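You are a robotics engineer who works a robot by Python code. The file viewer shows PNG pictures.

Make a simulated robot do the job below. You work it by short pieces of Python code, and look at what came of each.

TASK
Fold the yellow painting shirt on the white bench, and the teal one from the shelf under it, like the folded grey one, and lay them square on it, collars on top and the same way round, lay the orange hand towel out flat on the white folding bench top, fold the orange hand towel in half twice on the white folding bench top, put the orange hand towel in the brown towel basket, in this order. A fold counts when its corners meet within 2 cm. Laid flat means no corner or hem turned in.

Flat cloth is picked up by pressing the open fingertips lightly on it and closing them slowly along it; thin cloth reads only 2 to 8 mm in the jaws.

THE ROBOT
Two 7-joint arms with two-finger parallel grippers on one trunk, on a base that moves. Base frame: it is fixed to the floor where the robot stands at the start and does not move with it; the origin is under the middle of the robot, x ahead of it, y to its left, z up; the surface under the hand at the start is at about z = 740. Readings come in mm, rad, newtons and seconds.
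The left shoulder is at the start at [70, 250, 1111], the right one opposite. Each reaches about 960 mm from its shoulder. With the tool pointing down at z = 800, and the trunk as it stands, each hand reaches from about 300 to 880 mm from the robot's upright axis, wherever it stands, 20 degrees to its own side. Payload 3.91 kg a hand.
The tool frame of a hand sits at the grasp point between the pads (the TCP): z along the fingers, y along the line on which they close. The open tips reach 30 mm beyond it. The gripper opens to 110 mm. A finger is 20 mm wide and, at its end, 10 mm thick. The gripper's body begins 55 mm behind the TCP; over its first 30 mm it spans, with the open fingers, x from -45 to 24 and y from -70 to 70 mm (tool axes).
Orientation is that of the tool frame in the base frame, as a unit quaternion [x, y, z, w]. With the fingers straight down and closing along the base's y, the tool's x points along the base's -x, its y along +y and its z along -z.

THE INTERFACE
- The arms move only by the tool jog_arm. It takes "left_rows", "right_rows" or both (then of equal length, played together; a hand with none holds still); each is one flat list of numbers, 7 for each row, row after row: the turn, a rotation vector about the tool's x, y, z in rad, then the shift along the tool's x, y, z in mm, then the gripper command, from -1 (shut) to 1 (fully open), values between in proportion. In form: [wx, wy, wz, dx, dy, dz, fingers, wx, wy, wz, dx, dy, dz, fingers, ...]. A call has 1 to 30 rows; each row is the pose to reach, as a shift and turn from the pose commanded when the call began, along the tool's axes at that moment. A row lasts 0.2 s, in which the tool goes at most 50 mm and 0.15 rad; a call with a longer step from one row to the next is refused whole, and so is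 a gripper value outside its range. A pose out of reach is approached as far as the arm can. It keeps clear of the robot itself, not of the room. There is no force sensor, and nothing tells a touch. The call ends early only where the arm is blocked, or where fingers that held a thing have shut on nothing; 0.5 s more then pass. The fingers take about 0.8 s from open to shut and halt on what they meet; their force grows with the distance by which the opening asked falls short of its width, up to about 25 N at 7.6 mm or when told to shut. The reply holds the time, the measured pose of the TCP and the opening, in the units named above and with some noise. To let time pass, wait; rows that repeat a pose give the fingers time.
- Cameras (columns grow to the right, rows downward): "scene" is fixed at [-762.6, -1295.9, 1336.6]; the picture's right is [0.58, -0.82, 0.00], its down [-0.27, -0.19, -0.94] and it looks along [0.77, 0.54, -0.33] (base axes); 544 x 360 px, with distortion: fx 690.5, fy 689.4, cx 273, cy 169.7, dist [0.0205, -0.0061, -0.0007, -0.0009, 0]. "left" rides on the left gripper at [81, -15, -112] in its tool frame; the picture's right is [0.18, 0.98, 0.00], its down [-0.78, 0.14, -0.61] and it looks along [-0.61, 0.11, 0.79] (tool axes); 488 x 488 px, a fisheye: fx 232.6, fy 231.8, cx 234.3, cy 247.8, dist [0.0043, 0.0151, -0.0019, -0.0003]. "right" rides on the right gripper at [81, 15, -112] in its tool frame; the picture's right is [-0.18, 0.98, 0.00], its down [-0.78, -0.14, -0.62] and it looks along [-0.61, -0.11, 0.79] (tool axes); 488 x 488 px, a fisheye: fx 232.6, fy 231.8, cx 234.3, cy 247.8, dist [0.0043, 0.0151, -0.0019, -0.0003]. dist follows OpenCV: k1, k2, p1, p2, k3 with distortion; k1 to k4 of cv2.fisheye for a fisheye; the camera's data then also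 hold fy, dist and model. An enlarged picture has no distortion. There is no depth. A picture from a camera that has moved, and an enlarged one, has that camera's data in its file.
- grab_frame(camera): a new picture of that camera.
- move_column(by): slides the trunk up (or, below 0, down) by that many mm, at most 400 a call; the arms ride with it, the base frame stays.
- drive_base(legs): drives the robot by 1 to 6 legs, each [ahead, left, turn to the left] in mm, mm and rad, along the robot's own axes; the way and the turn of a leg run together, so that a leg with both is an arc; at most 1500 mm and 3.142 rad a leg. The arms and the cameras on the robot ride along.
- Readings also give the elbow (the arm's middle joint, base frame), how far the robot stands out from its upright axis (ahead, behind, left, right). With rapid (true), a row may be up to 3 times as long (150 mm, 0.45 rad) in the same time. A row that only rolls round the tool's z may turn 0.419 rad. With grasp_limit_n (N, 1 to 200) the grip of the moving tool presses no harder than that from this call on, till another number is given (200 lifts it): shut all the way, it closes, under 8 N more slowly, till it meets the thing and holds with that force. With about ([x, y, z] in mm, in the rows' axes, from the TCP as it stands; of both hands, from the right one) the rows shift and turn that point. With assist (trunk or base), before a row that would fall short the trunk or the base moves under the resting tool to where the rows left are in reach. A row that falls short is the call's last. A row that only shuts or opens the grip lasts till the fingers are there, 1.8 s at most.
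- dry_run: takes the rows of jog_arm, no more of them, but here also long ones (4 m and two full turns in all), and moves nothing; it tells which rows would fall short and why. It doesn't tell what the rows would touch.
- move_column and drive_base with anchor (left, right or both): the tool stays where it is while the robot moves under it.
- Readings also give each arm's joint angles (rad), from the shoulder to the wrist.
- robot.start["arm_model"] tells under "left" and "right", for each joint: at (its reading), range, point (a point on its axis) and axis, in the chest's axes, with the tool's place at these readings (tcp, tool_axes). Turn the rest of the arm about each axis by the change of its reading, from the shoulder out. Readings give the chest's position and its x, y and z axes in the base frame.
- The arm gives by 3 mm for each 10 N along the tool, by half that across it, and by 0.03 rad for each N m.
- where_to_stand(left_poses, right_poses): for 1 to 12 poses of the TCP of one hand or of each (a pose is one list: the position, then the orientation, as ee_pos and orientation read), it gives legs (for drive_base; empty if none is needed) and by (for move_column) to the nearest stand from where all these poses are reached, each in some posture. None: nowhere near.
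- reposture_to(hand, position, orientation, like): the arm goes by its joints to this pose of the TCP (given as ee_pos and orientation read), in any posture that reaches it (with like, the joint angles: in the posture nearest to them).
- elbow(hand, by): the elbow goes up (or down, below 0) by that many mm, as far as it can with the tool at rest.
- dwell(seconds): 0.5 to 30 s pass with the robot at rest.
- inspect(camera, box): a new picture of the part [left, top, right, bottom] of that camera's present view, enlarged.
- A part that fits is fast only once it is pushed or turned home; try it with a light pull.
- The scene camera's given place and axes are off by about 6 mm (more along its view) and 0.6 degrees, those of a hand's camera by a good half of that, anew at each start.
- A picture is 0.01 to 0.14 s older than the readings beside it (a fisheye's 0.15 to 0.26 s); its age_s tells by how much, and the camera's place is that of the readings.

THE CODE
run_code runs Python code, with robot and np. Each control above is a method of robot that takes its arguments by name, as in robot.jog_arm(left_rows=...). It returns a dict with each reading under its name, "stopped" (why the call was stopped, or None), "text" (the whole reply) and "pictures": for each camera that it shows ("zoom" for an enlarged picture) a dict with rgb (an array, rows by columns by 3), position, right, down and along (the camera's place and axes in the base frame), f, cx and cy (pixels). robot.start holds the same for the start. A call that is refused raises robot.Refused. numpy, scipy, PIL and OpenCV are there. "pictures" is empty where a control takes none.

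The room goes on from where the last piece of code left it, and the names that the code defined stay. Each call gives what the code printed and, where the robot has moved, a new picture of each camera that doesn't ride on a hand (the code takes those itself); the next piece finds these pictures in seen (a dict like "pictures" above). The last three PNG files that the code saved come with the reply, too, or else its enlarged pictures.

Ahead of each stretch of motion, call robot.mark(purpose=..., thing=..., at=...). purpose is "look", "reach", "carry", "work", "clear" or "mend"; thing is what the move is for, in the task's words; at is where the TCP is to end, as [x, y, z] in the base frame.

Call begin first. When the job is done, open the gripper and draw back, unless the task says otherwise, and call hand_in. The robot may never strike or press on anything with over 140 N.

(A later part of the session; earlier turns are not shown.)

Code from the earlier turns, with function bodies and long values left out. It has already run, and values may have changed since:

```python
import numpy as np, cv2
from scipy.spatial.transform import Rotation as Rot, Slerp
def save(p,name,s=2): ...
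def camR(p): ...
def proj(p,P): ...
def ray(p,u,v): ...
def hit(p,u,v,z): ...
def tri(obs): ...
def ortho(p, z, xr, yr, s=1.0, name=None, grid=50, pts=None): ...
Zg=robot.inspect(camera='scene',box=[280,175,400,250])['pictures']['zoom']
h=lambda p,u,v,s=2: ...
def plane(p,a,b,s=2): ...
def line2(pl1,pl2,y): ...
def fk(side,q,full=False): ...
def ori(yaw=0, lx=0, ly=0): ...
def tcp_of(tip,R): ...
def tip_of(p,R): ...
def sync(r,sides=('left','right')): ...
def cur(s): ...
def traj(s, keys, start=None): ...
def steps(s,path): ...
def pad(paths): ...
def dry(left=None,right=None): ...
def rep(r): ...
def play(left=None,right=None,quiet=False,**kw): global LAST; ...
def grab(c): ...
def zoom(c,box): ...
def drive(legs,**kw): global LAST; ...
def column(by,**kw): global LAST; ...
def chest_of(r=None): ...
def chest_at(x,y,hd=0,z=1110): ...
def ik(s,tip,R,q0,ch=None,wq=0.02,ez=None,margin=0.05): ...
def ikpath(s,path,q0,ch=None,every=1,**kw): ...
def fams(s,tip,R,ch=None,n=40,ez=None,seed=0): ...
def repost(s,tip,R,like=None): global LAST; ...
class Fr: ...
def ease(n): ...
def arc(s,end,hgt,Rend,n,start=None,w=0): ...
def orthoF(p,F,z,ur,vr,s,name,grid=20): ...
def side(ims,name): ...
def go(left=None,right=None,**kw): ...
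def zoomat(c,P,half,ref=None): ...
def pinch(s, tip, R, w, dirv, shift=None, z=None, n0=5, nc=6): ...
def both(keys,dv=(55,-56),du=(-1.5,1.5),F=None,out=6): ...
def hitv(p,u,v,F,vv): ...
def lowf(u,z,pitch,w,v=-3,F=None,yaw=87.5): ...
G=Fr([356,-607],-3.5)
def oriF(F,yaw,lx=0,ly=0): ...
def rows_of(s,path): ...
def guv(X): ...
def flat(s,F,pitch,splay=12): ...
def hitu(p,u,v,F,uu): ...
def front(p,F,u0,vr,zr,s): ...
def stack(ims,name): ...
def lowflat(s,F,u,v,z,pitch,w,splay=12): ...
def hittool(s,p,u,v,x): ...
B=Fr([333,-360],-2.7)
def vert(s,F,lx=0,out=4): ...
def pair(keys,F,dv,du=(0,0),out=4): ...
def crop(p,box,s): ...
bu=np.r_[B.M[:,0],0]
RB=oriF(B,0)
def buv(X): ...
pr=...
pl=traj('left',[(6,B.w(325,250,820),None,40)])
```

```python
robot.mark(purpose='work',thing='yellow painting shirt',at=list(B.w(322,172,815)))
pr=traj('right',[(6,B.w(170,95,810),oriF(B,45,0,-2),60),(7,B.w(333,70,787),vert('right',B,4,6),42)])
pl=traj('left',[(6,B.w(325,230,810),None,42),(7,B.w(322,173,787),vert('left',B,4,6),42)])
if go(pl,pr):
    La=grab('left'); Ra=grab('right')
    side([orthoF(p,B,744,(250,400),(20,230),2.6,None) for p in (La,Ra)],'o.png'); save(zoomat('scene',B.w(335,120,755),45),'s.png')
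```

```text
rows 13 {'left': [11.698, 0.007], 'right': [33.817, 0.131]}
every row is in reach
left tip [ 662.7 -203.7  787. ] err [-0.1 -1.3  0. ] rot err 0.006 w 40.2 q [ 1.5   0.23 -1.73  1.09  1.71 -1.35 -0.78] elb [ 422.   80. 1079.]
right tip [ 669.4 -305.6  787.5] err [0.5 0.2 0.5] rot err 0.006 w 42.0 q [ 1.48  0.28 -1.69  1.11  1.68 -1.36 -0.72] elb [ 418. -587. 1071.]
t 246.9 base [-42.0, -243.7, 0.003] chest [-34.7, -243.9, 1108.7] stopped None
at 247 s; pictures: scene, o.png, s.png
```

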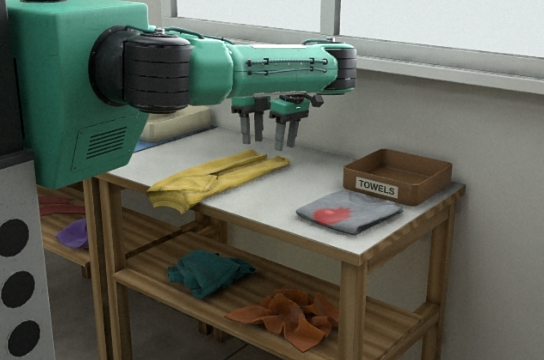

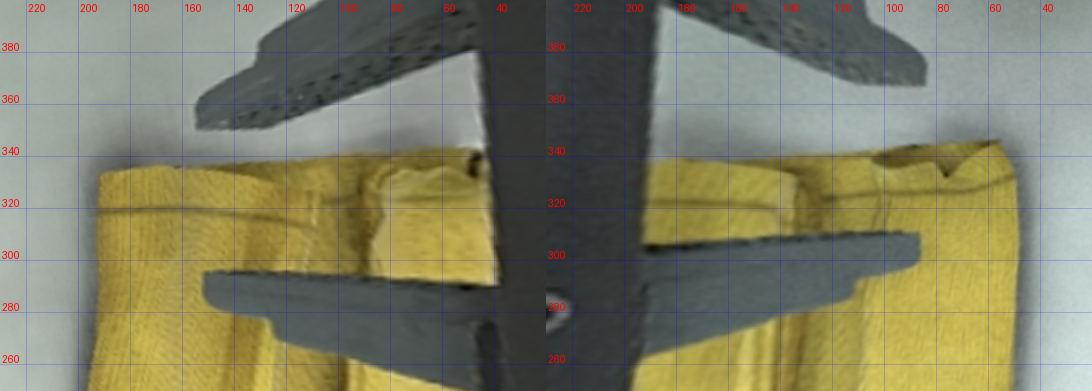

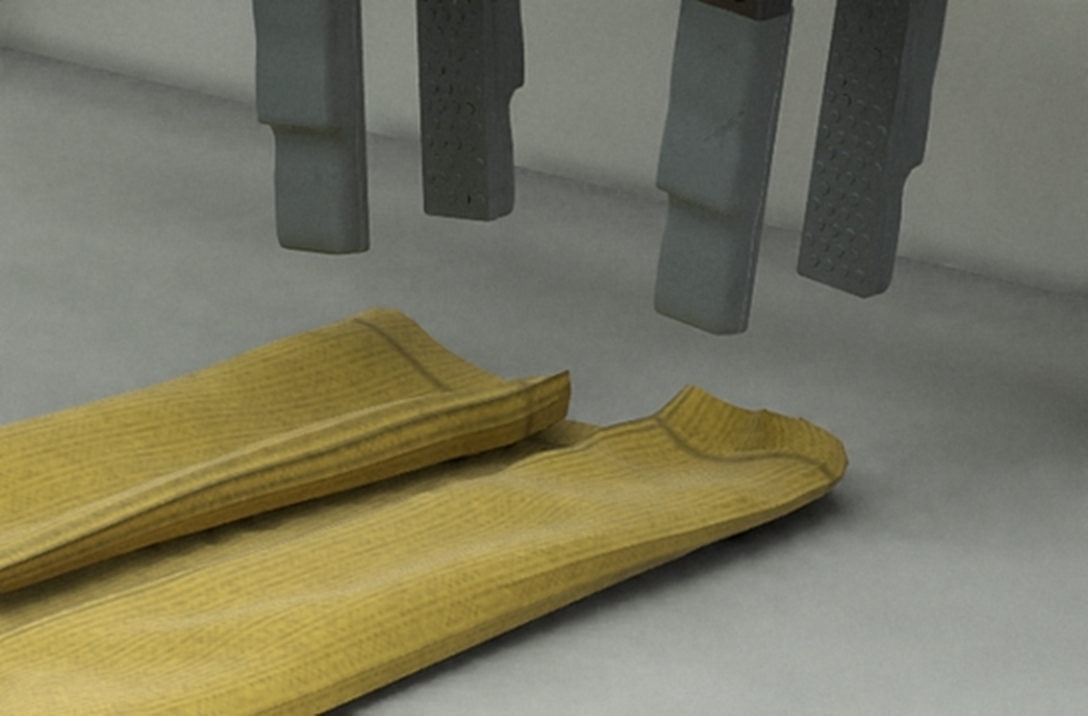

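```python
pl=pinch('left',B.w(324,172,0),vert('left',B,3,5),42,-bu,shift=15,z=742.5); pr=pinch('right',B.w(331,69,0),vert('right',B,3,5),42,-bu,shift=15,z=742.5)
r=go(pl,pr)
if r and min(r['left_grip_width'],r['right_grip_width'])>2:
    save(zoomat('scene',B.w(320,120,755),45),'s0.png')
    robot.mark(purpose='work',thing='yellow painting shirt',at=list(B.w(-10,185,790)))
    pl=arc('left',B.w(-8,184,764),118,vert('left',B,-14,5),20); pr=arc('right',B.w(-8,72,764),120,vert('right',B,-14,5),20)
    if go(pl,pr):
        La=grab('left'); Ra=grab('right'); Sz=zoom('scene',[130,135,280,225]); save(Sz,'s.png')
        side([orthoF(p,B,750,(-80,220),(0,260),2,None) for p in (La,Ra)],'o.png')
```

```text
rows 13 {'left': [15.109, 0.008], 'right': [15.12, 0.008]}
every row is in reach
left tip [ 650.1 -204.1  747.7] err [ 0.4 -1.4  5.2] rot err 0.008 w 6.0 q [ 1.46  0.24 -1.78  1.12  1.67 -1.29 -0.74] elb [ 420.   81. 1061.]
right tip [ 653.  -305.1  747.4] err [1.1 0.9 4.9] rot err 0.006 w 3.6 q [ 1.44  0.3  -1.73  1.16  1.62 -1.3  -0.67] elb [ 415. -590. 1054.]
t 250.2 base [-42.0, -243.7, 0.003] chest [-36.6, -243.9, 1107.3] stopped None
rows 20 {'left': [32.607, 0.019], 'right': [33.286, 0.019]}
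every row is in reach
left tip [ 332.8 -176.7  764.8] err [-0.8 -0.9  0.8] rot err 0.005 w 4.2 q [ 1.51  0.51 -1.98  2.38  0.94 -1.32  0.38] elb [ 387.  184. 1079.]
right tip [ 328.2 -286.9  764.3] err [-0.2  0.8  0.3] rot err 0.008 w 3.3 q [ 1.49  0.42 -1.95  2.36  0.95 -1.38  0.53] elb [ 401. -640. 1070.]
t 254.7 base [-42.0, -243.7, 0.003] chest [-36.4, -243.6, 1107.7] stopped None
at 255 s; pictures: scene, s0.png, s.png, o.png
```

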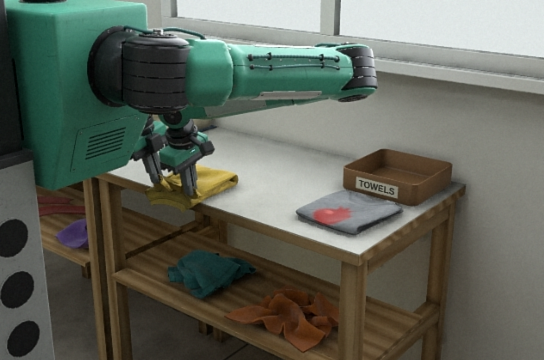

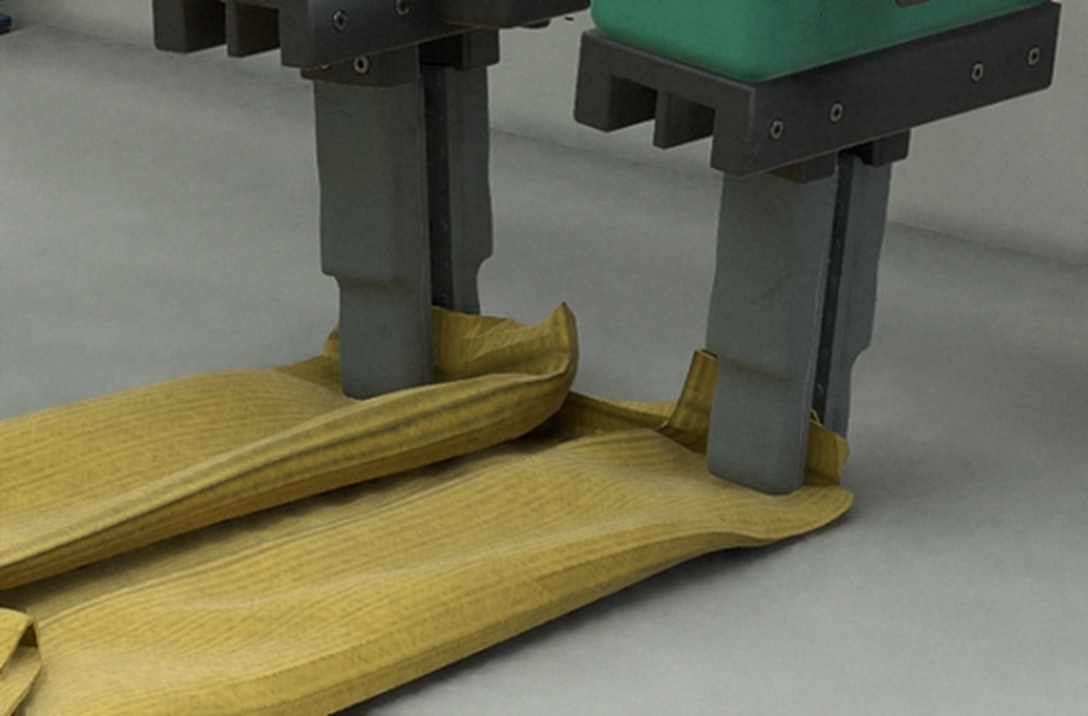

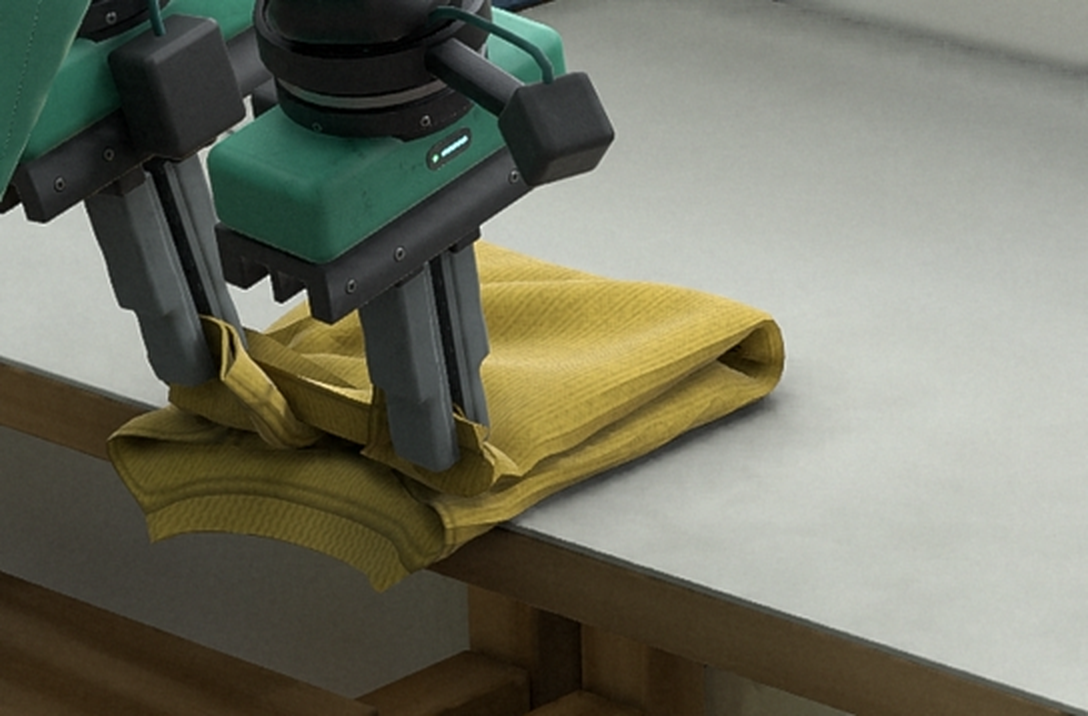

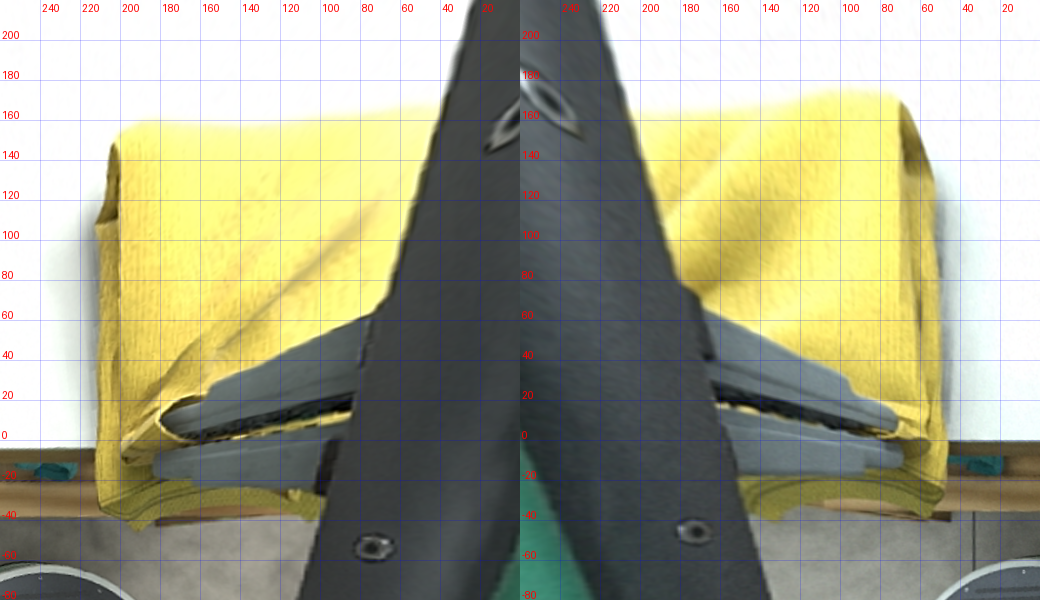

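```python
robot.mark(purpose='clear',thing='yellow painting shirt',at=list(B.w(-40,200,850)))
pl=traj('left',[(2,B.w(-18,186,760),vert('left',B,-10,5),0),(2,B.w(-18,186,759),vert('left',B,-2,5),22),(4,B.w(-54,186,750),vert('left',B,2,5),22),(3,B.w(-45,200,815),vert('left',B,0,6),40)])
pr=traj('right',[(2,B.w(-20,70,760),vert('right',B,-10,5),0),(2,B.w(-20,70,759),vert('right',B,-2,5),22),(4,B.w(-56,70,750),vert('right',B,2,5),22),(3,B.w(-45,56,815),vert('right',B,0,6),40)])
if go(pl,pr):
    La=grab('left'); Ra=grab('right'); Sz=zoom('scene',[130,140,270,225]); save(Sz,'s.png')
    side([orthoF(p,B,750,(-80,220),(0,260),2,None) for p in (La,Ra)],'o.png')
```

```text
rows 11 {'left': [32.251, 0.07], 'right': [32.42, 0.07]}
every row is in reach
left tip [ 296.7 -159.2  815.4] err [-0.8 -1.1  0.4] rot err 0.006 w 40.5 q [ 1.61  0.6  -1.87  2.42  1.36 -1.26  0.22] elb [ 369.  218. 1115.]
right tip [ 291.1 -301.6  815.4] err [0.4 0.3 0.4] rot err 0.003 w 39.9 q [ 1.56  0.52 -1.82  2.4   1.34 -1.31  0.39] elb [ 387. -675. 1101.]
t 257.5 base [-42.0, -243.7, 0.003] chest [-36.3, -243.7, 1107.7] stopped None
at 259 s; pictures: scene, s.png, o.png
```

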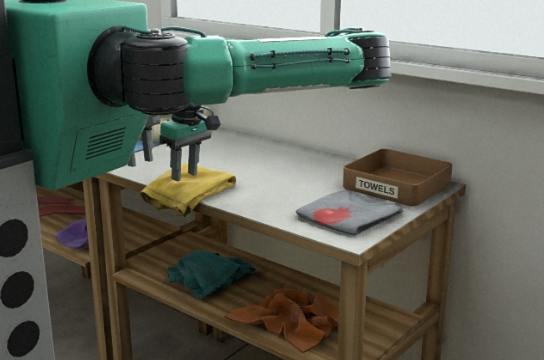

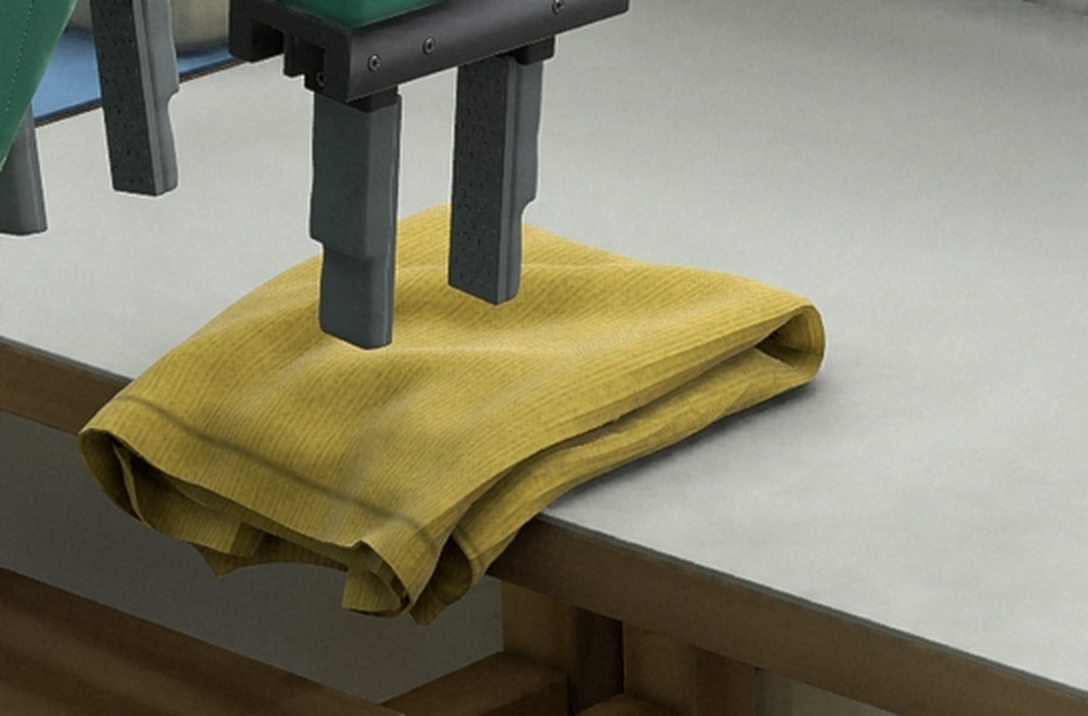

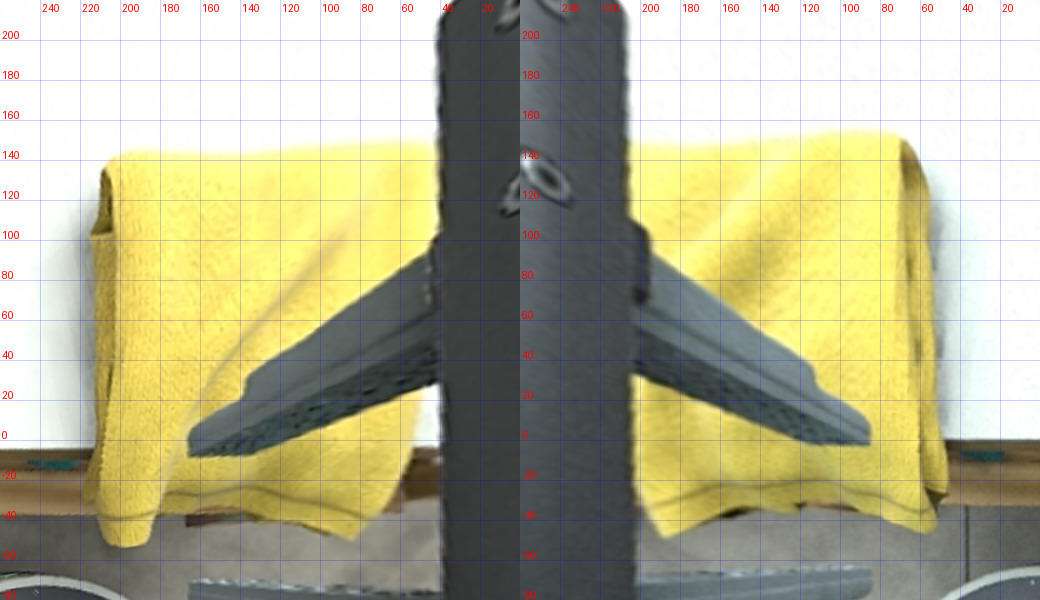

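```python
for zc in (1108,1010):
  ch=chest_at(-230,-244,0,zc)
  for s,v in (('left',190),('right',72)):
    print(s,zc)
    keys=[lowflat(s,B,-60,v,680,-15,100,8),lowflat(s,B,-4,v,686,-15,100,8),lowflat(s,B,-4,v,739,-15,8,8),(B.w(20,v,850),flat(s,B,35,6),0),(B.w(90,v,950),vert(s,B,-20),0)]
    ikpath(s,keys,[1.1,0.3,-2,1.8,-0.6,-1.7,0.3],ch)
```

```text
left 1108
0 [ 269. -165.  728.] [ 0.99  0.42 -2.26  1.81 -1.05 -1.82  0.57] e 0.0 0.000 elb [141. 158. 895.] wr [  60. -126.  671.]
1 [ 325. -168.  734.] [ 1.05  0.42 -2.22  1.73 -0.99 -1.72  0.63] e 0.0 0.000 elb [153. 156. 912.] wr [ 116. -128.  677.]
2 [ 337. -170.  743.] [ 1.07  0.42 -2.21  1.73 -0.97 -1.7   0.63] e 0.0 0.000 elb [157. 156. 919.] wr [ 128. -130.  686.]
3 [ 362. -171.  850.] [ 1.5   0.58 -1.9   2.15  0.32 -1.33  0.16] e 0.0 0.000 elb [ 180.  212. 1078.] wr [ 184. -144.  976.]
4 [ 432. -174.  950.] [ 1.59  0.48 -1.47  1.67  1.31 -1.47 -0.44] e 0.0 0.000 elb [ 200.  177. 1116.] wr [ 357. -156. 1156.]
right 1108
0 [ 264. -286.  728.] [ 0.94  0.32 -2.2   1.76 -0.99 -1.91  0.49] e 0.0 0.000 elb [ 142. -603.  875.] wr [  52. -306.  671.]
1 [ 320. -289.  734.] [ 1.    0.33 -2.16  1.69 -0.93 -1.8   0.55] e 0.0 0.000 elb [ 154. -607.  893.] wr [ 108. -309.  677.]
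2 [ 331. -288.  743.] [ 1.02  0.33 -2.15  1.69 -0.91 -1.78  0.55] e 0.0 0.000 elb [ 158. -608.  900.] wr [ 120. -308.  686.]
3 [ 356. -289.  850.] [ 1.33  0.5  -1.71  2.12  0.3  -1.53  0.1 ] e 0.0 0.000 elb [ 186. -667. 1022.] wr [ 176. -299.  976.]
4 [ 426. -292.  950.] [ 1.44  0.41 -1.28  1.66  1.17 -1.63 -0.35] e 0.0 0.000 elb [ 209. -635. 1069.] wr [ 351. -304. 1156.]
left 1010
0 [ 269. -165.  728.] [ 1.12  0.51 -2.2   2.07 -1.02 -1.81  0.41] e 0.0 0.000 elb [154. 188. 845.] wr [  60. -126.  671.]
1 [ 325. -168.  734.] [ 1.18  0.51 -2.15  1.98 -0.93 -1.7   0.48] e 0.0 0.000 elb [163. 189. 864.] wr [ 116. -128.  677.]
2 [ 337. -170.  743.] [ 1.2   0.51 -2.14  1.98 -0.91 -1.68  0.48] e 0.0 0.000 elb [166. 189. 871.] wr [ 128. -130.  686.]
3 [ 362. -171.  850.] [ 1.58  0.62 -1.68  2.22  0.55 -1.42  0.  ] e 0.0 0.000 elb [ 173.  225. 1010.] wr [ 184. -144.  976.]
4 [ 432. -174.  950.] [ 1.66  0.45 -1.32  1.6   1.38 -1.64 -0.49] e 0.0 0.000 elb [ 203.  164. 1050.] wr [ 357. -156. 1156.]
right 1010
0 [ 264. -286.  728.] [ 1.07  0.38 -2.14  2.02 -0.96 -1.93  0.32] e 0.0 0.000 elb [ 164. -626.  822.] wr [  52. -306.  671.]
1 [ 320. -289.  734.] [ 1.13  0.41 -2.1   1.95 -0.88 -1.81  0.39] e 0.0 0.000 elb [ 171. -634.  843.] wr [ 108. -309.  677.]
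2 [ 331. -288.  743.] [ 1.15  0.41 -2.08  1.94 -0.86 -1.78  0.39] e 0.0 0.000 elb [ 174. -635.  850.] wr [ 120. -308.  686.]
3 [ 356. -289.  850.] [ 1.4   0.51 -1.5   2.18  0.48 -1.64 -0.04] e 0.0 0.000 elb [ 191. -669.  953.] wr [ 176. -299.  976.]
4 [ 426. -292.  950.] [ 1.52  0.36 -1.13  1.6   1.22 -1.81 -0.4 ] e 0.0 0.000 elb [ 218. -614. 1003.] wr [ 351. -304. 1156.]
at 259 s; pictures: none, as the robot has not moved
```

```python
robot.mark(purpose='mend',thing='folded grey shirt',at=list(G.w(92,0,788)))
Rg=vert('right',G,0,0)
pr=traj('right',[(6,[390,-470,825],Rg,50),(5,G.w(120,-5,785),None,50),(2,G.w(120,-5,763),None,50),(1,G.w(120,-5,756),None,50)])
r=go(None,pr)
```

```text
rows 14 {'right': [45.866, 0.018]}
every row is in reach
left tip [ 296.6 -159.7  815.4] err [-0.8 -1.6  0.4] rot err 0.008 w 40.5 q [ 1.62  0.6  -1.88  2.42  1.36 -1.25  0.22] elb [ 369.  218. 1117.]
right tip [ 475.6 -619.7  757.4] err [ 0.1 -0.4  1.4] rot err 0.006 w 49.5 q [ 1.6   1.15 -1.95  1.91  1.45 -1.23 -0.73] elb [ 211. -851. 1105.]
t 262.2 base [-42.0, -243.7, 0.003] chest [-37.5, -244.4, 1107.2] stopped None
at 262 s; pictures: scene
```

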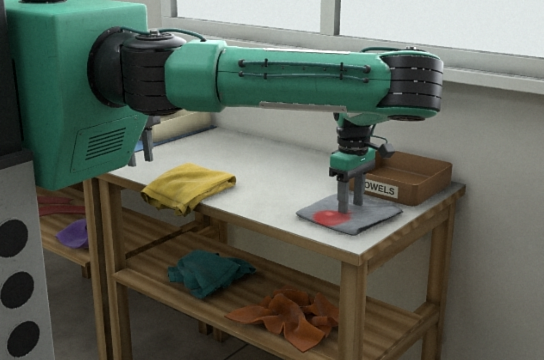

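```python
pr=traj('right',[(1,G.w(119,-5,754.5),None,50),(5,G.w(91,0,754.5),None,50),(2,G.w(91,2,790),None,50),(7,B.w(50,10,830),vert('right',B,-15,4),70)])
if go(None,pr):
    Sz=zoom('scene',[280,175,400,250])
    robot.mark(purpose='reach',thing='yellow painting shirt',at=list(B.w(-90,72,725)))
    drive([[-190,0,0]],anchor='left')
    side([orthoF(p,G,750,(-50,260),(-140,140),1.6,None) for p in (Zg,Sz)],'o.png')
    P={}
    for s,v in (('left',189),('right',73)):
        P[s]=traj(s,[(7,B.w(-110,v,790),flat(s,B,35,8),90),(7,*lowflat(s,B,-75,v,682,-12,100,8))])
    if go(P['left'],P['right']):
        La=grab('left'); Ra=grab('right'); Lz=zoom('left',[110,70,360,320]); Rz=zoom('right',[110,70,360,320]); save(Lz,'l.png',1.6); save(Rz,'r.png',1.6)
```

```text
rows 15 {'right': [56.564, 0.039]}
every row is in reach
Traceback (most recent call last):
  File "code87", line 3, in <module>
    if go(None,pr):
       ~~^^^^^^^^^
  File "code20", line 5, in go
    return play(left,right,**kw)
AssertionError: ('right', (np.float64(56.563511269465465), 0.03875789825180274))
at 262 s; pictures: scene
```

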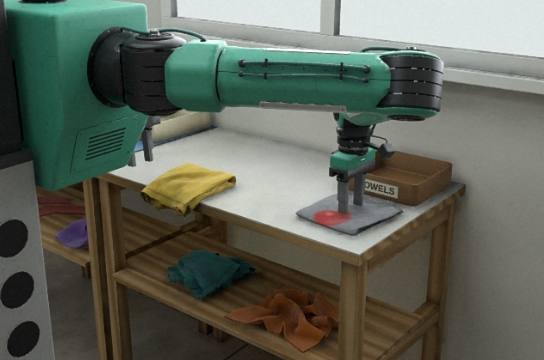

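```python
def subdiv(paths,lim=(48,0.145)):
    paths,n=pad(paths); out={s:[] for s in paths}; prev={s:cur(s) for s in paths}
    for i in range(n):
        k=1
        for s,p in paths.items():
            a,b=prev[s],p[i]
            k=max(k,int(np.ceil(np.linalg.norm(tcp_of(*a[:2])-tcp_of(*b[:2]))/lim[0])),int(np.ceil((a[1].inv()*b[1]).magnitude()/lim[1])))
        for s,p in paths.items():
            a,b=prev[s],p[i]; sl=Slerp([0,1],Rot.concatenate([a[1],b[1]]))
            for j in range(1,k+1):
                t=j/k; out[s].append((a[0]+(b[0]-a[0])*t,sl(t),a[2]+(b[2]-a[2])*t) if j<k else b)
            prev[s]=b
    return out
def go(left=None,right=None,**kw):
    if not kw.get('rapid') and 'cuts' not in kw:
        o=subdiv({'left':left,'right':right}); left,right=o.get('left'),o.get('right')
    d=dry(left,right)
    if d is None or 'every row is in reach' not in d['text']: print('NOT RUN'); return None
    return play(left,right,**kw)
pr=traj('right',[(1,G.w(119,-5,754.5),None,50),(5,G.w(91,0,754.5),None,50),(2,G.w(91,2,790),None,50),(9,B.w(50,10,830),vert('right',B,-15,4),70)])
if go(None,pr):
    Sz=zoom('scene',[280,175,400,250])
    robot.mark(purpose='reach',thing='yellow painting shirt',at=list(B.w(-90,72,725)))
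    drive([[-190,0,0]],anchor='left')
    side([orthoF(p,G,750,(-50,260),(-140,140),1.6,None) for p in (Zg,Sz)],'o.png')
    P={}
    for s,v in (('left',189),('right',73)):
        P[s]=traj(s,[(7,B.w(-110,v,790),flat(s,B,35,8),90),(7,*lowflat(s,B,-75,v,682,-12,100,8))])
    if go(P['left'],P['right']):
        La=grab('left'); Ra=grab('right'); Lz=zoom('left',[110,70,360,320]); Rz=zoom('right',[110,70,360,320]); save(Lz,'l.png',1.6); save(Rz,'r.png',1.6)
```

```text
rows 17 {'right': [44.015, 0.03]}
every row is in reach
left tip [ 296.7 -159.4  815.7] err [-0.7 -1.3  0.7] rot err 0.008 w 40.5 q [ 1.62  0.6  -1.88  2.42  1.36 -1.25  0.22] elb [ 369.  217. 1118.]
right tip [ 383.1 -352.4  830.5] err [-0.4 -0.   0.5] rot err 0.004 w 69.9 q [ 1.62  0.67 -1.84  2.38  1.13 -1.36  0.25] elb [ 355. -727. 1118.]
t 266.0 base [-42.0, -243.7, 0.003] chest [-36.7, -244.2, 1108.7] stopped None
left tip [ 296.3 -159.8  815.1] err [0. 0. 0.] rot err 0.000 w 40.5 q [ 1.64  0.57 -1.84  1.9   1.57 -1.23 -0.3 ] elb [ 185.  207. 1125.]
right tip [ 192.1 -353.   830.1] err [0. 0. 0.] rot err 0.000 w 69.9 q [ 1.62  0.67 -1.85  2.38  1.14 -1.36  0.25] elb [ 164. -727. 1119.]
t 270.7 base [-232.2, -241.7, 0.003] chest [-227.5, -244.1, 1107.7] stopped None
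rows 14 {'left': [18.318, 0.138], 'right': [17.765, 0.117]}
every row is in reach
left tip [ 257.  -165.8  730.4] err [ 0.2 -0.  -0.5] rot err 0.004 w 98.4 q [ 0.87  0.52 -2.1   1.88 -1.14 -1.7   0.46] elb [104. 189. 871.]
right tip [ 251.  -284.9  730.6] err [-0.1 -0.3 -0.3] rot err 0.002 w 99.0 q [ 1.03  0.25 -2.33  1.83 -0.86 -2.02  0.52] elb [ 168. -580.  896.]
t 274.6 base [-232.2, -241.7, 0.003] chest [-228.0, -243.7, 1107.4] stopped None
at 275 s; pictures: scene, o.png, l.png, r.png
```

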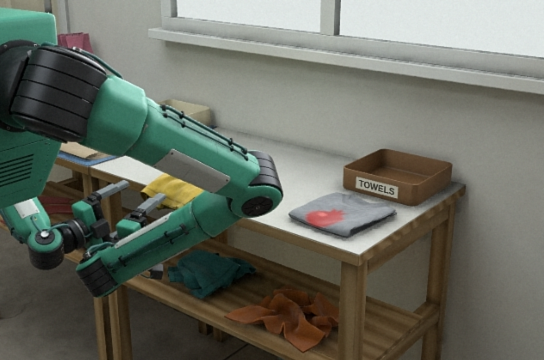

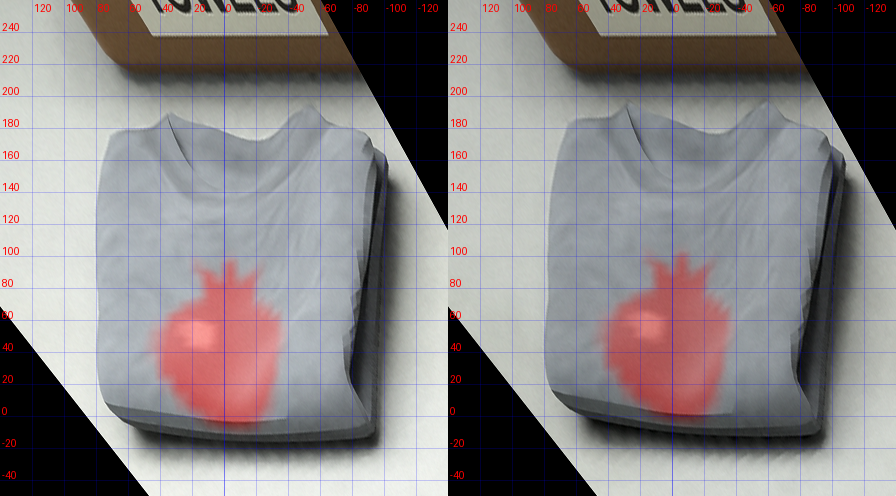

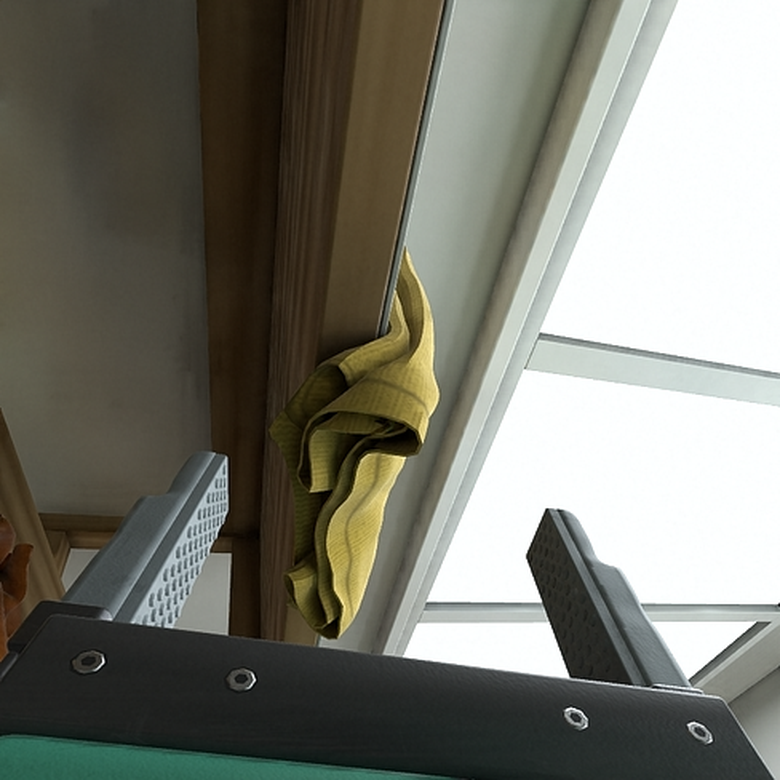

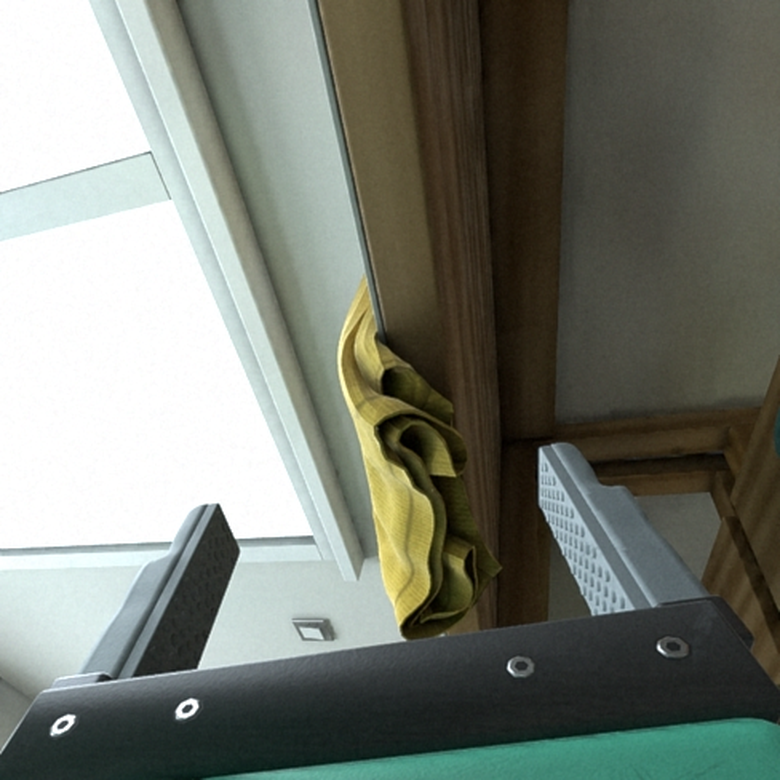

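```python
for nm,(a,b) in dict(colL=((270,430),(500,570)),hemL=((420,452),(405,635)),hemR=((335,637),(378,432)),flapL=((308,490),(447,540)),flapR=((287,572),(455,476))).items():
    X,e=tri([h(Lz,*a,1.6),h(Rz,*b,1.6)]); print(nm,buv(X),e)
for v in (205,212): print('edgeL',hitv(*h(Lz,388,332,1.6),B,v).round(),'shL',hitv(*h(Lz,340,365,1.6),B,v).round())
for v in (50,57): print('edgeR',hitv(*h(Rz,382,340,1.6),B,v).round(),'shR',hitv(*h(Rz,384,378,1.6),B,v).round(),'colR',hitv(*h(Rz,453,405,1.6),B,v+25).round())
```

```text
colL [-16. 173. 700.] [2.4, 2.4]
hemL [-48. 188. 752.] [0.2, 0.2]
hemR [-46.  68. 738.] [2.3, 2.3]
flapL [-21. 145. 721.] [5.7, 5.7]
flapR [-29. 101. 713.] [4.2, 4.2]
edgeL [ 19. 205. 748.] shL [-20. 205. 722.]
edgeL [ -0. 212. 743.] shL [-35. 212. 719.]
edgeR [ -9.  50. 742.] shR [-41.  50. 735.] colR [-19.  75. 716.]
edgeR [  9.  57. 747.] shR [-26.  57. 739.] colR [ -6.  82. 718.]
at 275 s; pictures: none, as the robot has not moved
```

```python
robot.mark(purpose='reach',thing='yellow painting shirt',at=list(B.w(-35,196,750)))
P={}
for s,v,z0,du in (('left',196,690,-2),('right',64,700,0)):
    P[s]=traj(s,[(3,*lowflat(s,B,-30,v,z0-2,-15,100,8)),(2,*lowflat(s,B,-5+du,v,z0+3,-17,98,8)),(3,*lowflat(s,B,-12+du,v,724,-17,76,8)),(3,*lowflat(s,B,-6+du,v,740,-15,58,8))])
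if go(P['left'],P['right']):
    Lz=zoom('left',[130,90,340,300]); Rz=zoom('right',[130,90,340,300]); save(Lz,'l.png',1.8); save(Rz,'r.png',1.8)
```

```text
rows 11 {'left': [18.268, 0.017], 'right': [19.337, 0.017]}
every row is in reach
left tip [ 327.2 -162.7  767.8] err [ 0.3 -0.2 -0.2] rot err 0.004 w 58.5 q [ 0.93  0.55 -1.97  1.83 -1.12 -1.56  0.49] elb [114. 200. 892.]
right tip [ 322.6 -297.4  767.6] err [ 0.  -0.9 -0.4] rot err 0.003 w 57.6 q [ 0.93  0.44 -1.99  1.8  -1.04 -1.7   0.42] elb [ 131. -646.  881.]
t 277.2 base [-232.2, -241.7, 0.003] chest [-227.8, -243.9, 1107.8] stopped None
at 277 s; pictures: scene, l.png, r.png
```

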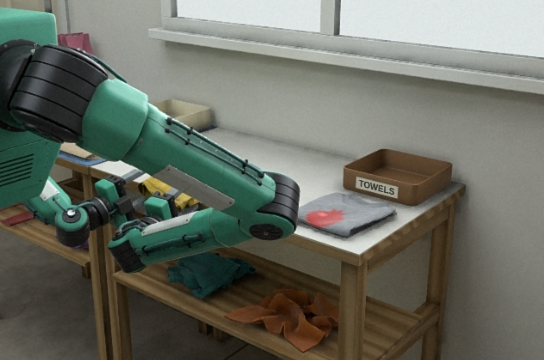

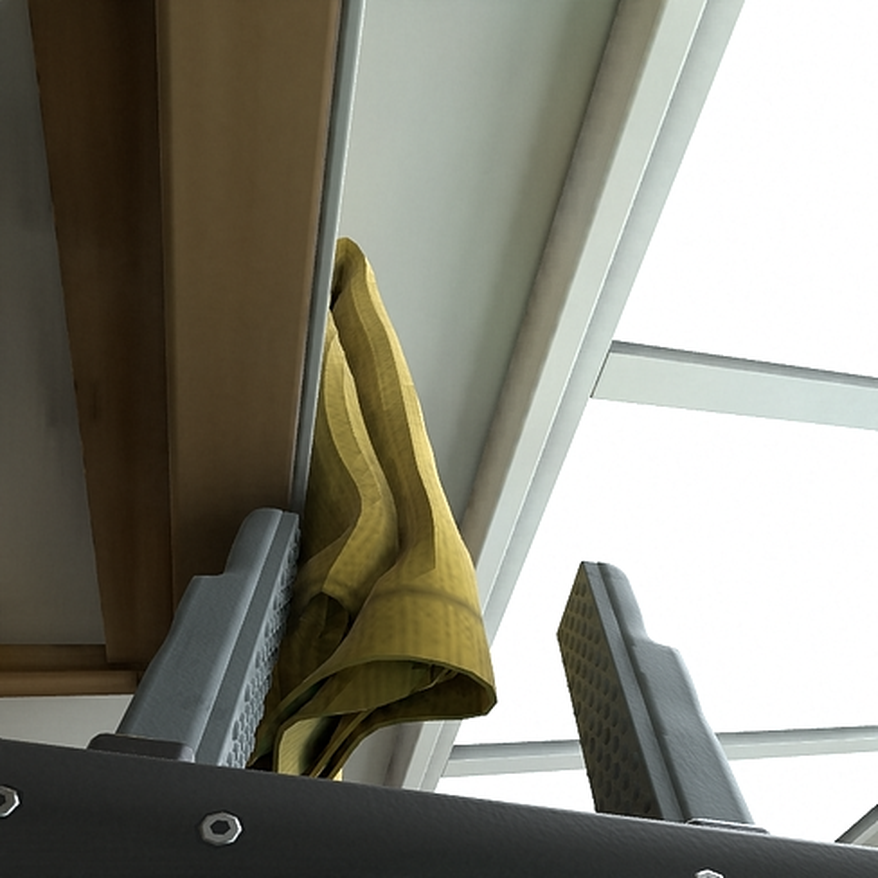

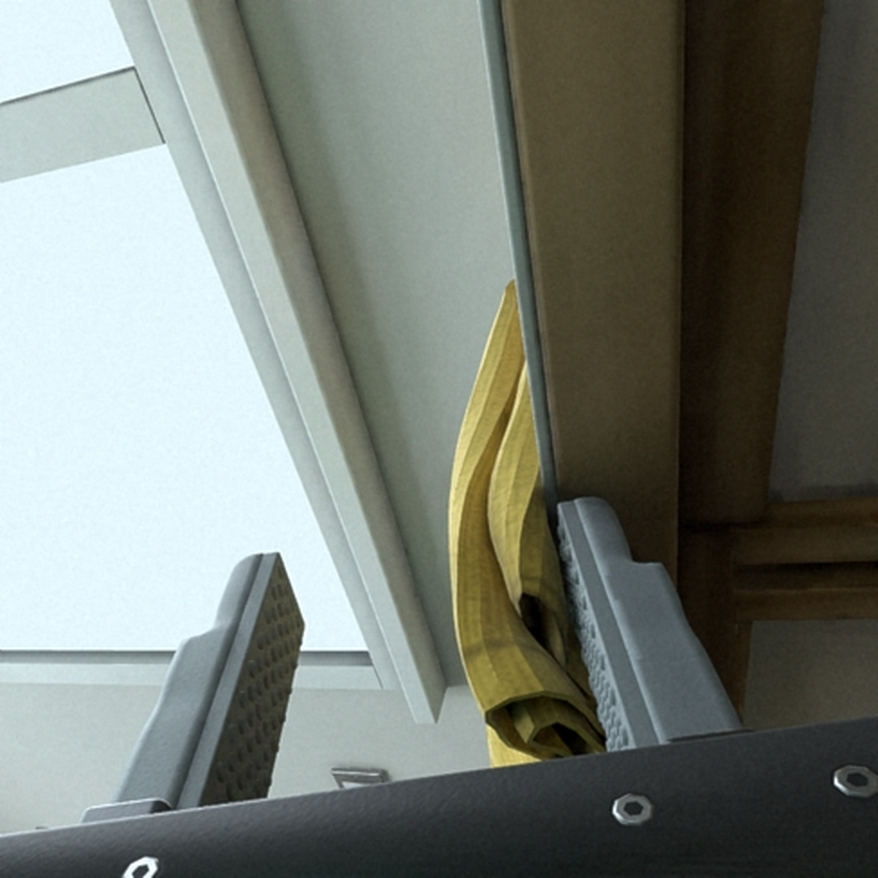

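```python
print('L edge',hitu(*h(Lz,305,535,1.8),B,0).round(),'sh',[hitu(*h(Lz,325,597,1.8),B,u).round() for u in (-25,-35)],'hem',[hitu(*h(Lz,410,657,1.8),B,u).round() for u in (-45,-55)])
print('R edge',hitu(*h(Rz,548,505,1.8),B,2).round(),'sh',[hitu(*h(Rz,525,597,1.8),B,u).round() for u in (-25,-35)],'hem',[hitu(*h(Rz,520,692,1.8),B,u).round() for u in (-45,-55)])
```

```text
L edge [  0. 195. 743.] sh [array([-25., 199., 743.]), array([-35., 208., 741.])] hem [array([-45., 202., 756.]), array([-55., 213., 751.])]
R edge [  2.  57. 744.] sh [array([-25.,  59., 745.]), array([-35.,  50., 742.])] hem [array([-45.,  64., 744.]), array([-55.,  52., 740.])]
at 277 s; pictures: none, as the robot has not moved
```

```python
robot.mark(purpose='carry',thing='yellow painting shirt',at=list(B.w(70,192,985)))
P={}
for s,v,du in (('left',191,-1),('right',68,1)):
    P[s]=traj(s,[(1,*lowflat(s,B,-6+du,v,736,-15,54,8)),(5,*lowflat(s,B,-5+du,v,742,-15,11,8)),(1,None,None,0),(1,None,None,0)])
r=go(P['left'],P['right'])
if r and min(r['left_grip_width'],r['right_grip_width'])>3:
    for s,v in (('left',192),('right',67)):
        P[s]=traj(s,[(4,B.w(0,v,790),flat(s,B,12,7),0),(6,B.w(35,v,880),flat(s,B,48,5),0),(5,B.w(70,v,955),vert(s,B,-12,3),0)])
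    if go(P['left'],P['right']):
        Lz=zoom('left',[110,70,360,320]); Rz=zoom('right',[110,70,360,320]); save(Lz,'l.png',1.6); save(Rz,'r.png',1.6); save(zoom('scene',[120,60,300,210]),'s.png')
```

```text
rows 8 {'left': [7.95, 0.0], 'right': [7.352, 0.0]}
every row is in reach
left tip [ 335.  -169.   747.1] err [ 0.4 -0.3 -0.2] rot err 0.005 w 8.7 q [ 0.9   0.52 -1.96  1.76 -1.13 -1.55  0.52] elb [113. 188. 880.]
right tip [ 331.  -292.7  747.2] err [ 0.2 -0.7 -0.1] rot err 0.003 w 6.6 q [ 0.91  0.41 -1.98  1.72 -1.04 -1.68  0.46] elb [ 128. -636.  871.]
t 279.3 base [-232.2, -241.7, 0.003] chest [-227.8, -244.0, 1107.8] stopped None
rows 15 {'left': [24.531, 0.118], 'right': [24.531, 0.118]}
every row is in reach
left tip [ 411.4 -172.4  955. ] err [-0.6 -0.9 -0. ] rot err 0.007 w 8.4 q [ 1.56  0.47 -1.38  1.65  1.41 -1.61 -0.46] elb [ 204.  170. 1106.]
right tip [ 405.8 -296.3  955.3] err [-0.3  0.1  0.3] rot err 0.002 w 6.3 q [ 1.42  0.39 -1.2   1.65  1.26 -1.78 -0.36] elb [ 213. -628. 1058.]
t 282.8 base [-232.2, -241.7, 0.003] chest [-226.3, -243.7, 1107.8] stopped None
at 285 s; pictures: scene, l.png, r.png, s.png
```

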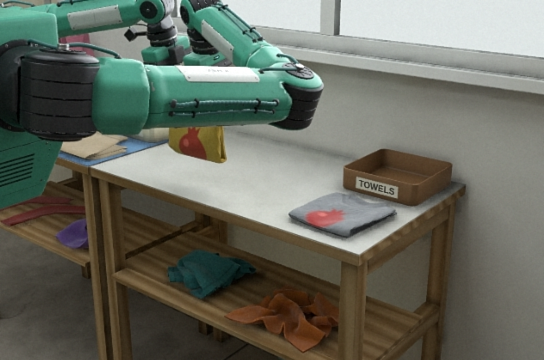

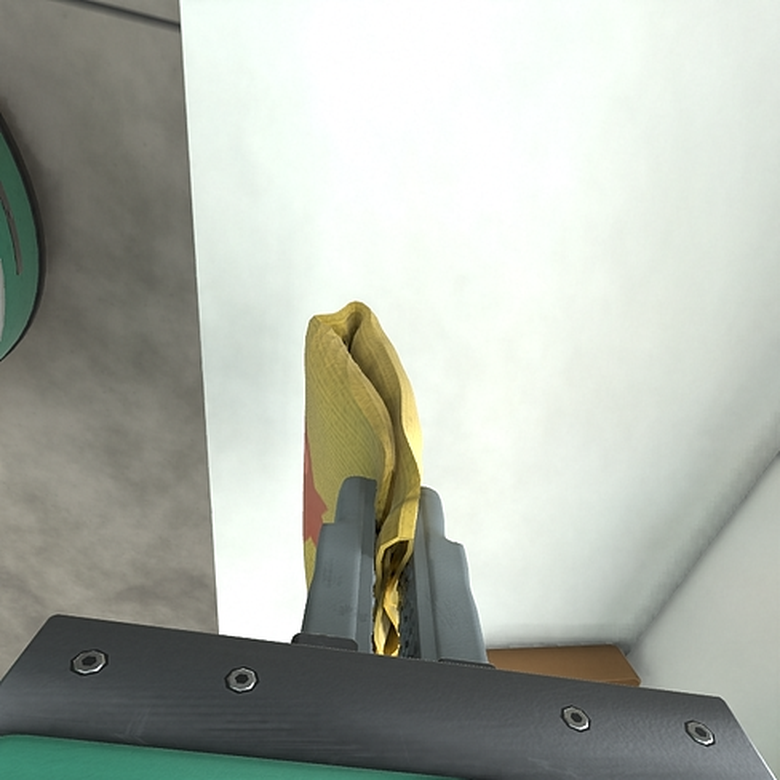

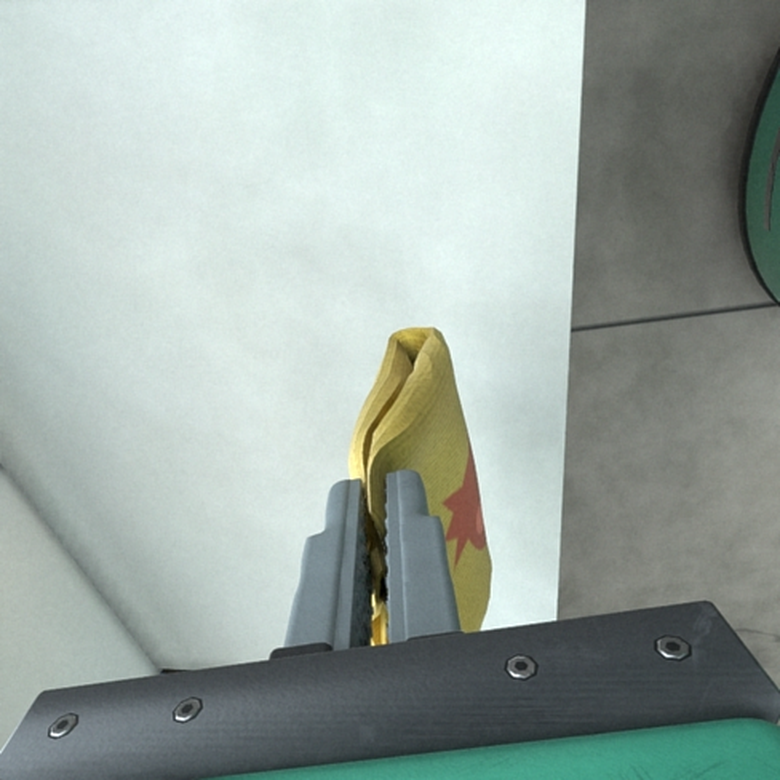

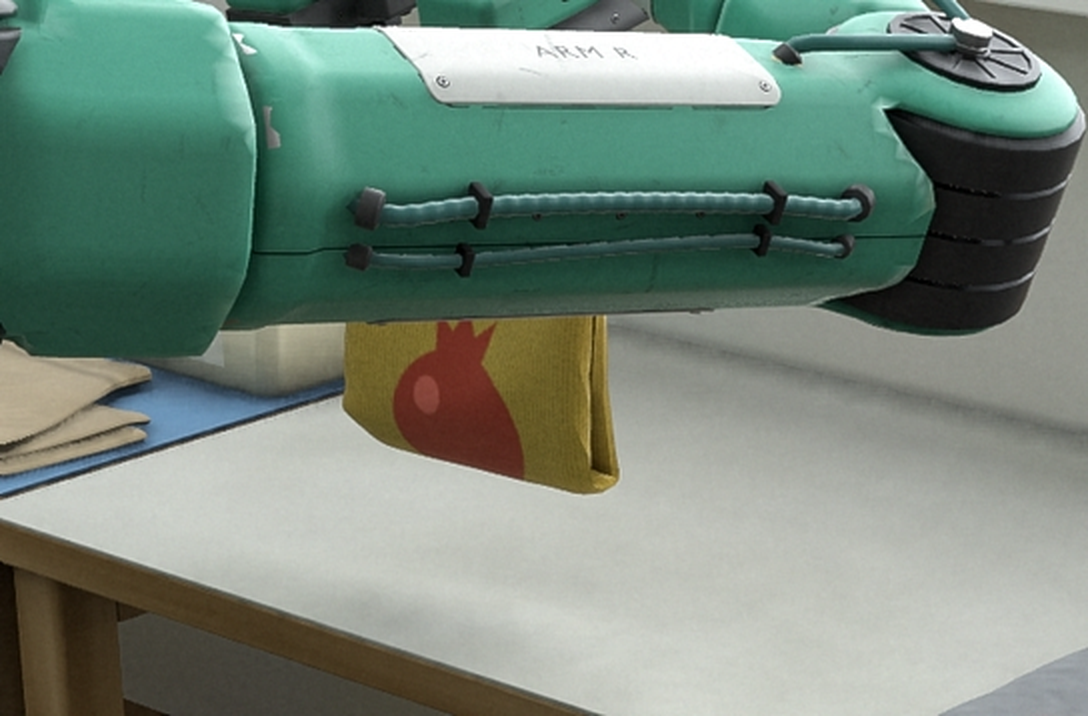

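```python
robot.mark(purpose='carry',thing='yellow painting shirt',at=list(G.w(5,66,960)))
drive([[60,-335,0]])
print(G.uv(cur('left')[0]),G.uv(cur('right')[0]))
pl,pr=pair([(7,5,930,0,0)],G,(64,-61),out=3)
if go(pl,pr):
    La=grab('left'); Ra=grab('right'); save(zoom('left',[110,70,360,320]),'l.png',1.4); save(zoom('right',[110,70,360,320]),'r.png',1.4)
    side([orthoF(p,G,754,(-60,260),(-140,140),2,None) for p in (La,Ra)],'o.png')
```

```text
left tip [ 472.9 -505.3  955.2] err [0. 0. 0.] rot err 0.000 w 8.4 q [ 1.56  0.47 -1.38  1.65  1.4  -1.61 -0.46] elb [ 262. -161. 1107.]
right tip [ 467.7 -630.   955.2] err [0. 0. 0.] rot err 0.000 w 6.3 q [ 1.42  0.39 -1.2   1.65  1.25 -1.77 -0.36] elb [ 276. -960. 1058.]
t 286.7 base [-170.9, -578.1, 0.002] chest [-164.6, -581.1, 1107.9] stopped None
[110.4498044  108.66161719] [112.8514638  -16.15830037]
rows 7 {'left': [24.134, 0.03], 'right': [24.594, 0.03]}
every row is in reach
left tip [ 364.6 -541.5  930.3] err [-0.3  1.9  0.3] rot err 0.003 w 8.4 q [ 1.5   0.43 -1.37  1.82  1.56 -1.7  -0.26] elb [ 268. -176. 1087.]
right tip [ 357.3 -666.5  930. ] err [-0.   1.7  0. ] rot err 0.005 w 6.3 q [ 1.43  0.56 -1.28  1.91  1.53 -1.76 -0.18] elb [  248. -1022.  1064.]
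t 289.2 base [-170.9, -578.1, 0.002] chest [-165.6, -578.4, 1107.7] stopped None
at 289 s; pictures: scene, l.png, r.png, o.png
```

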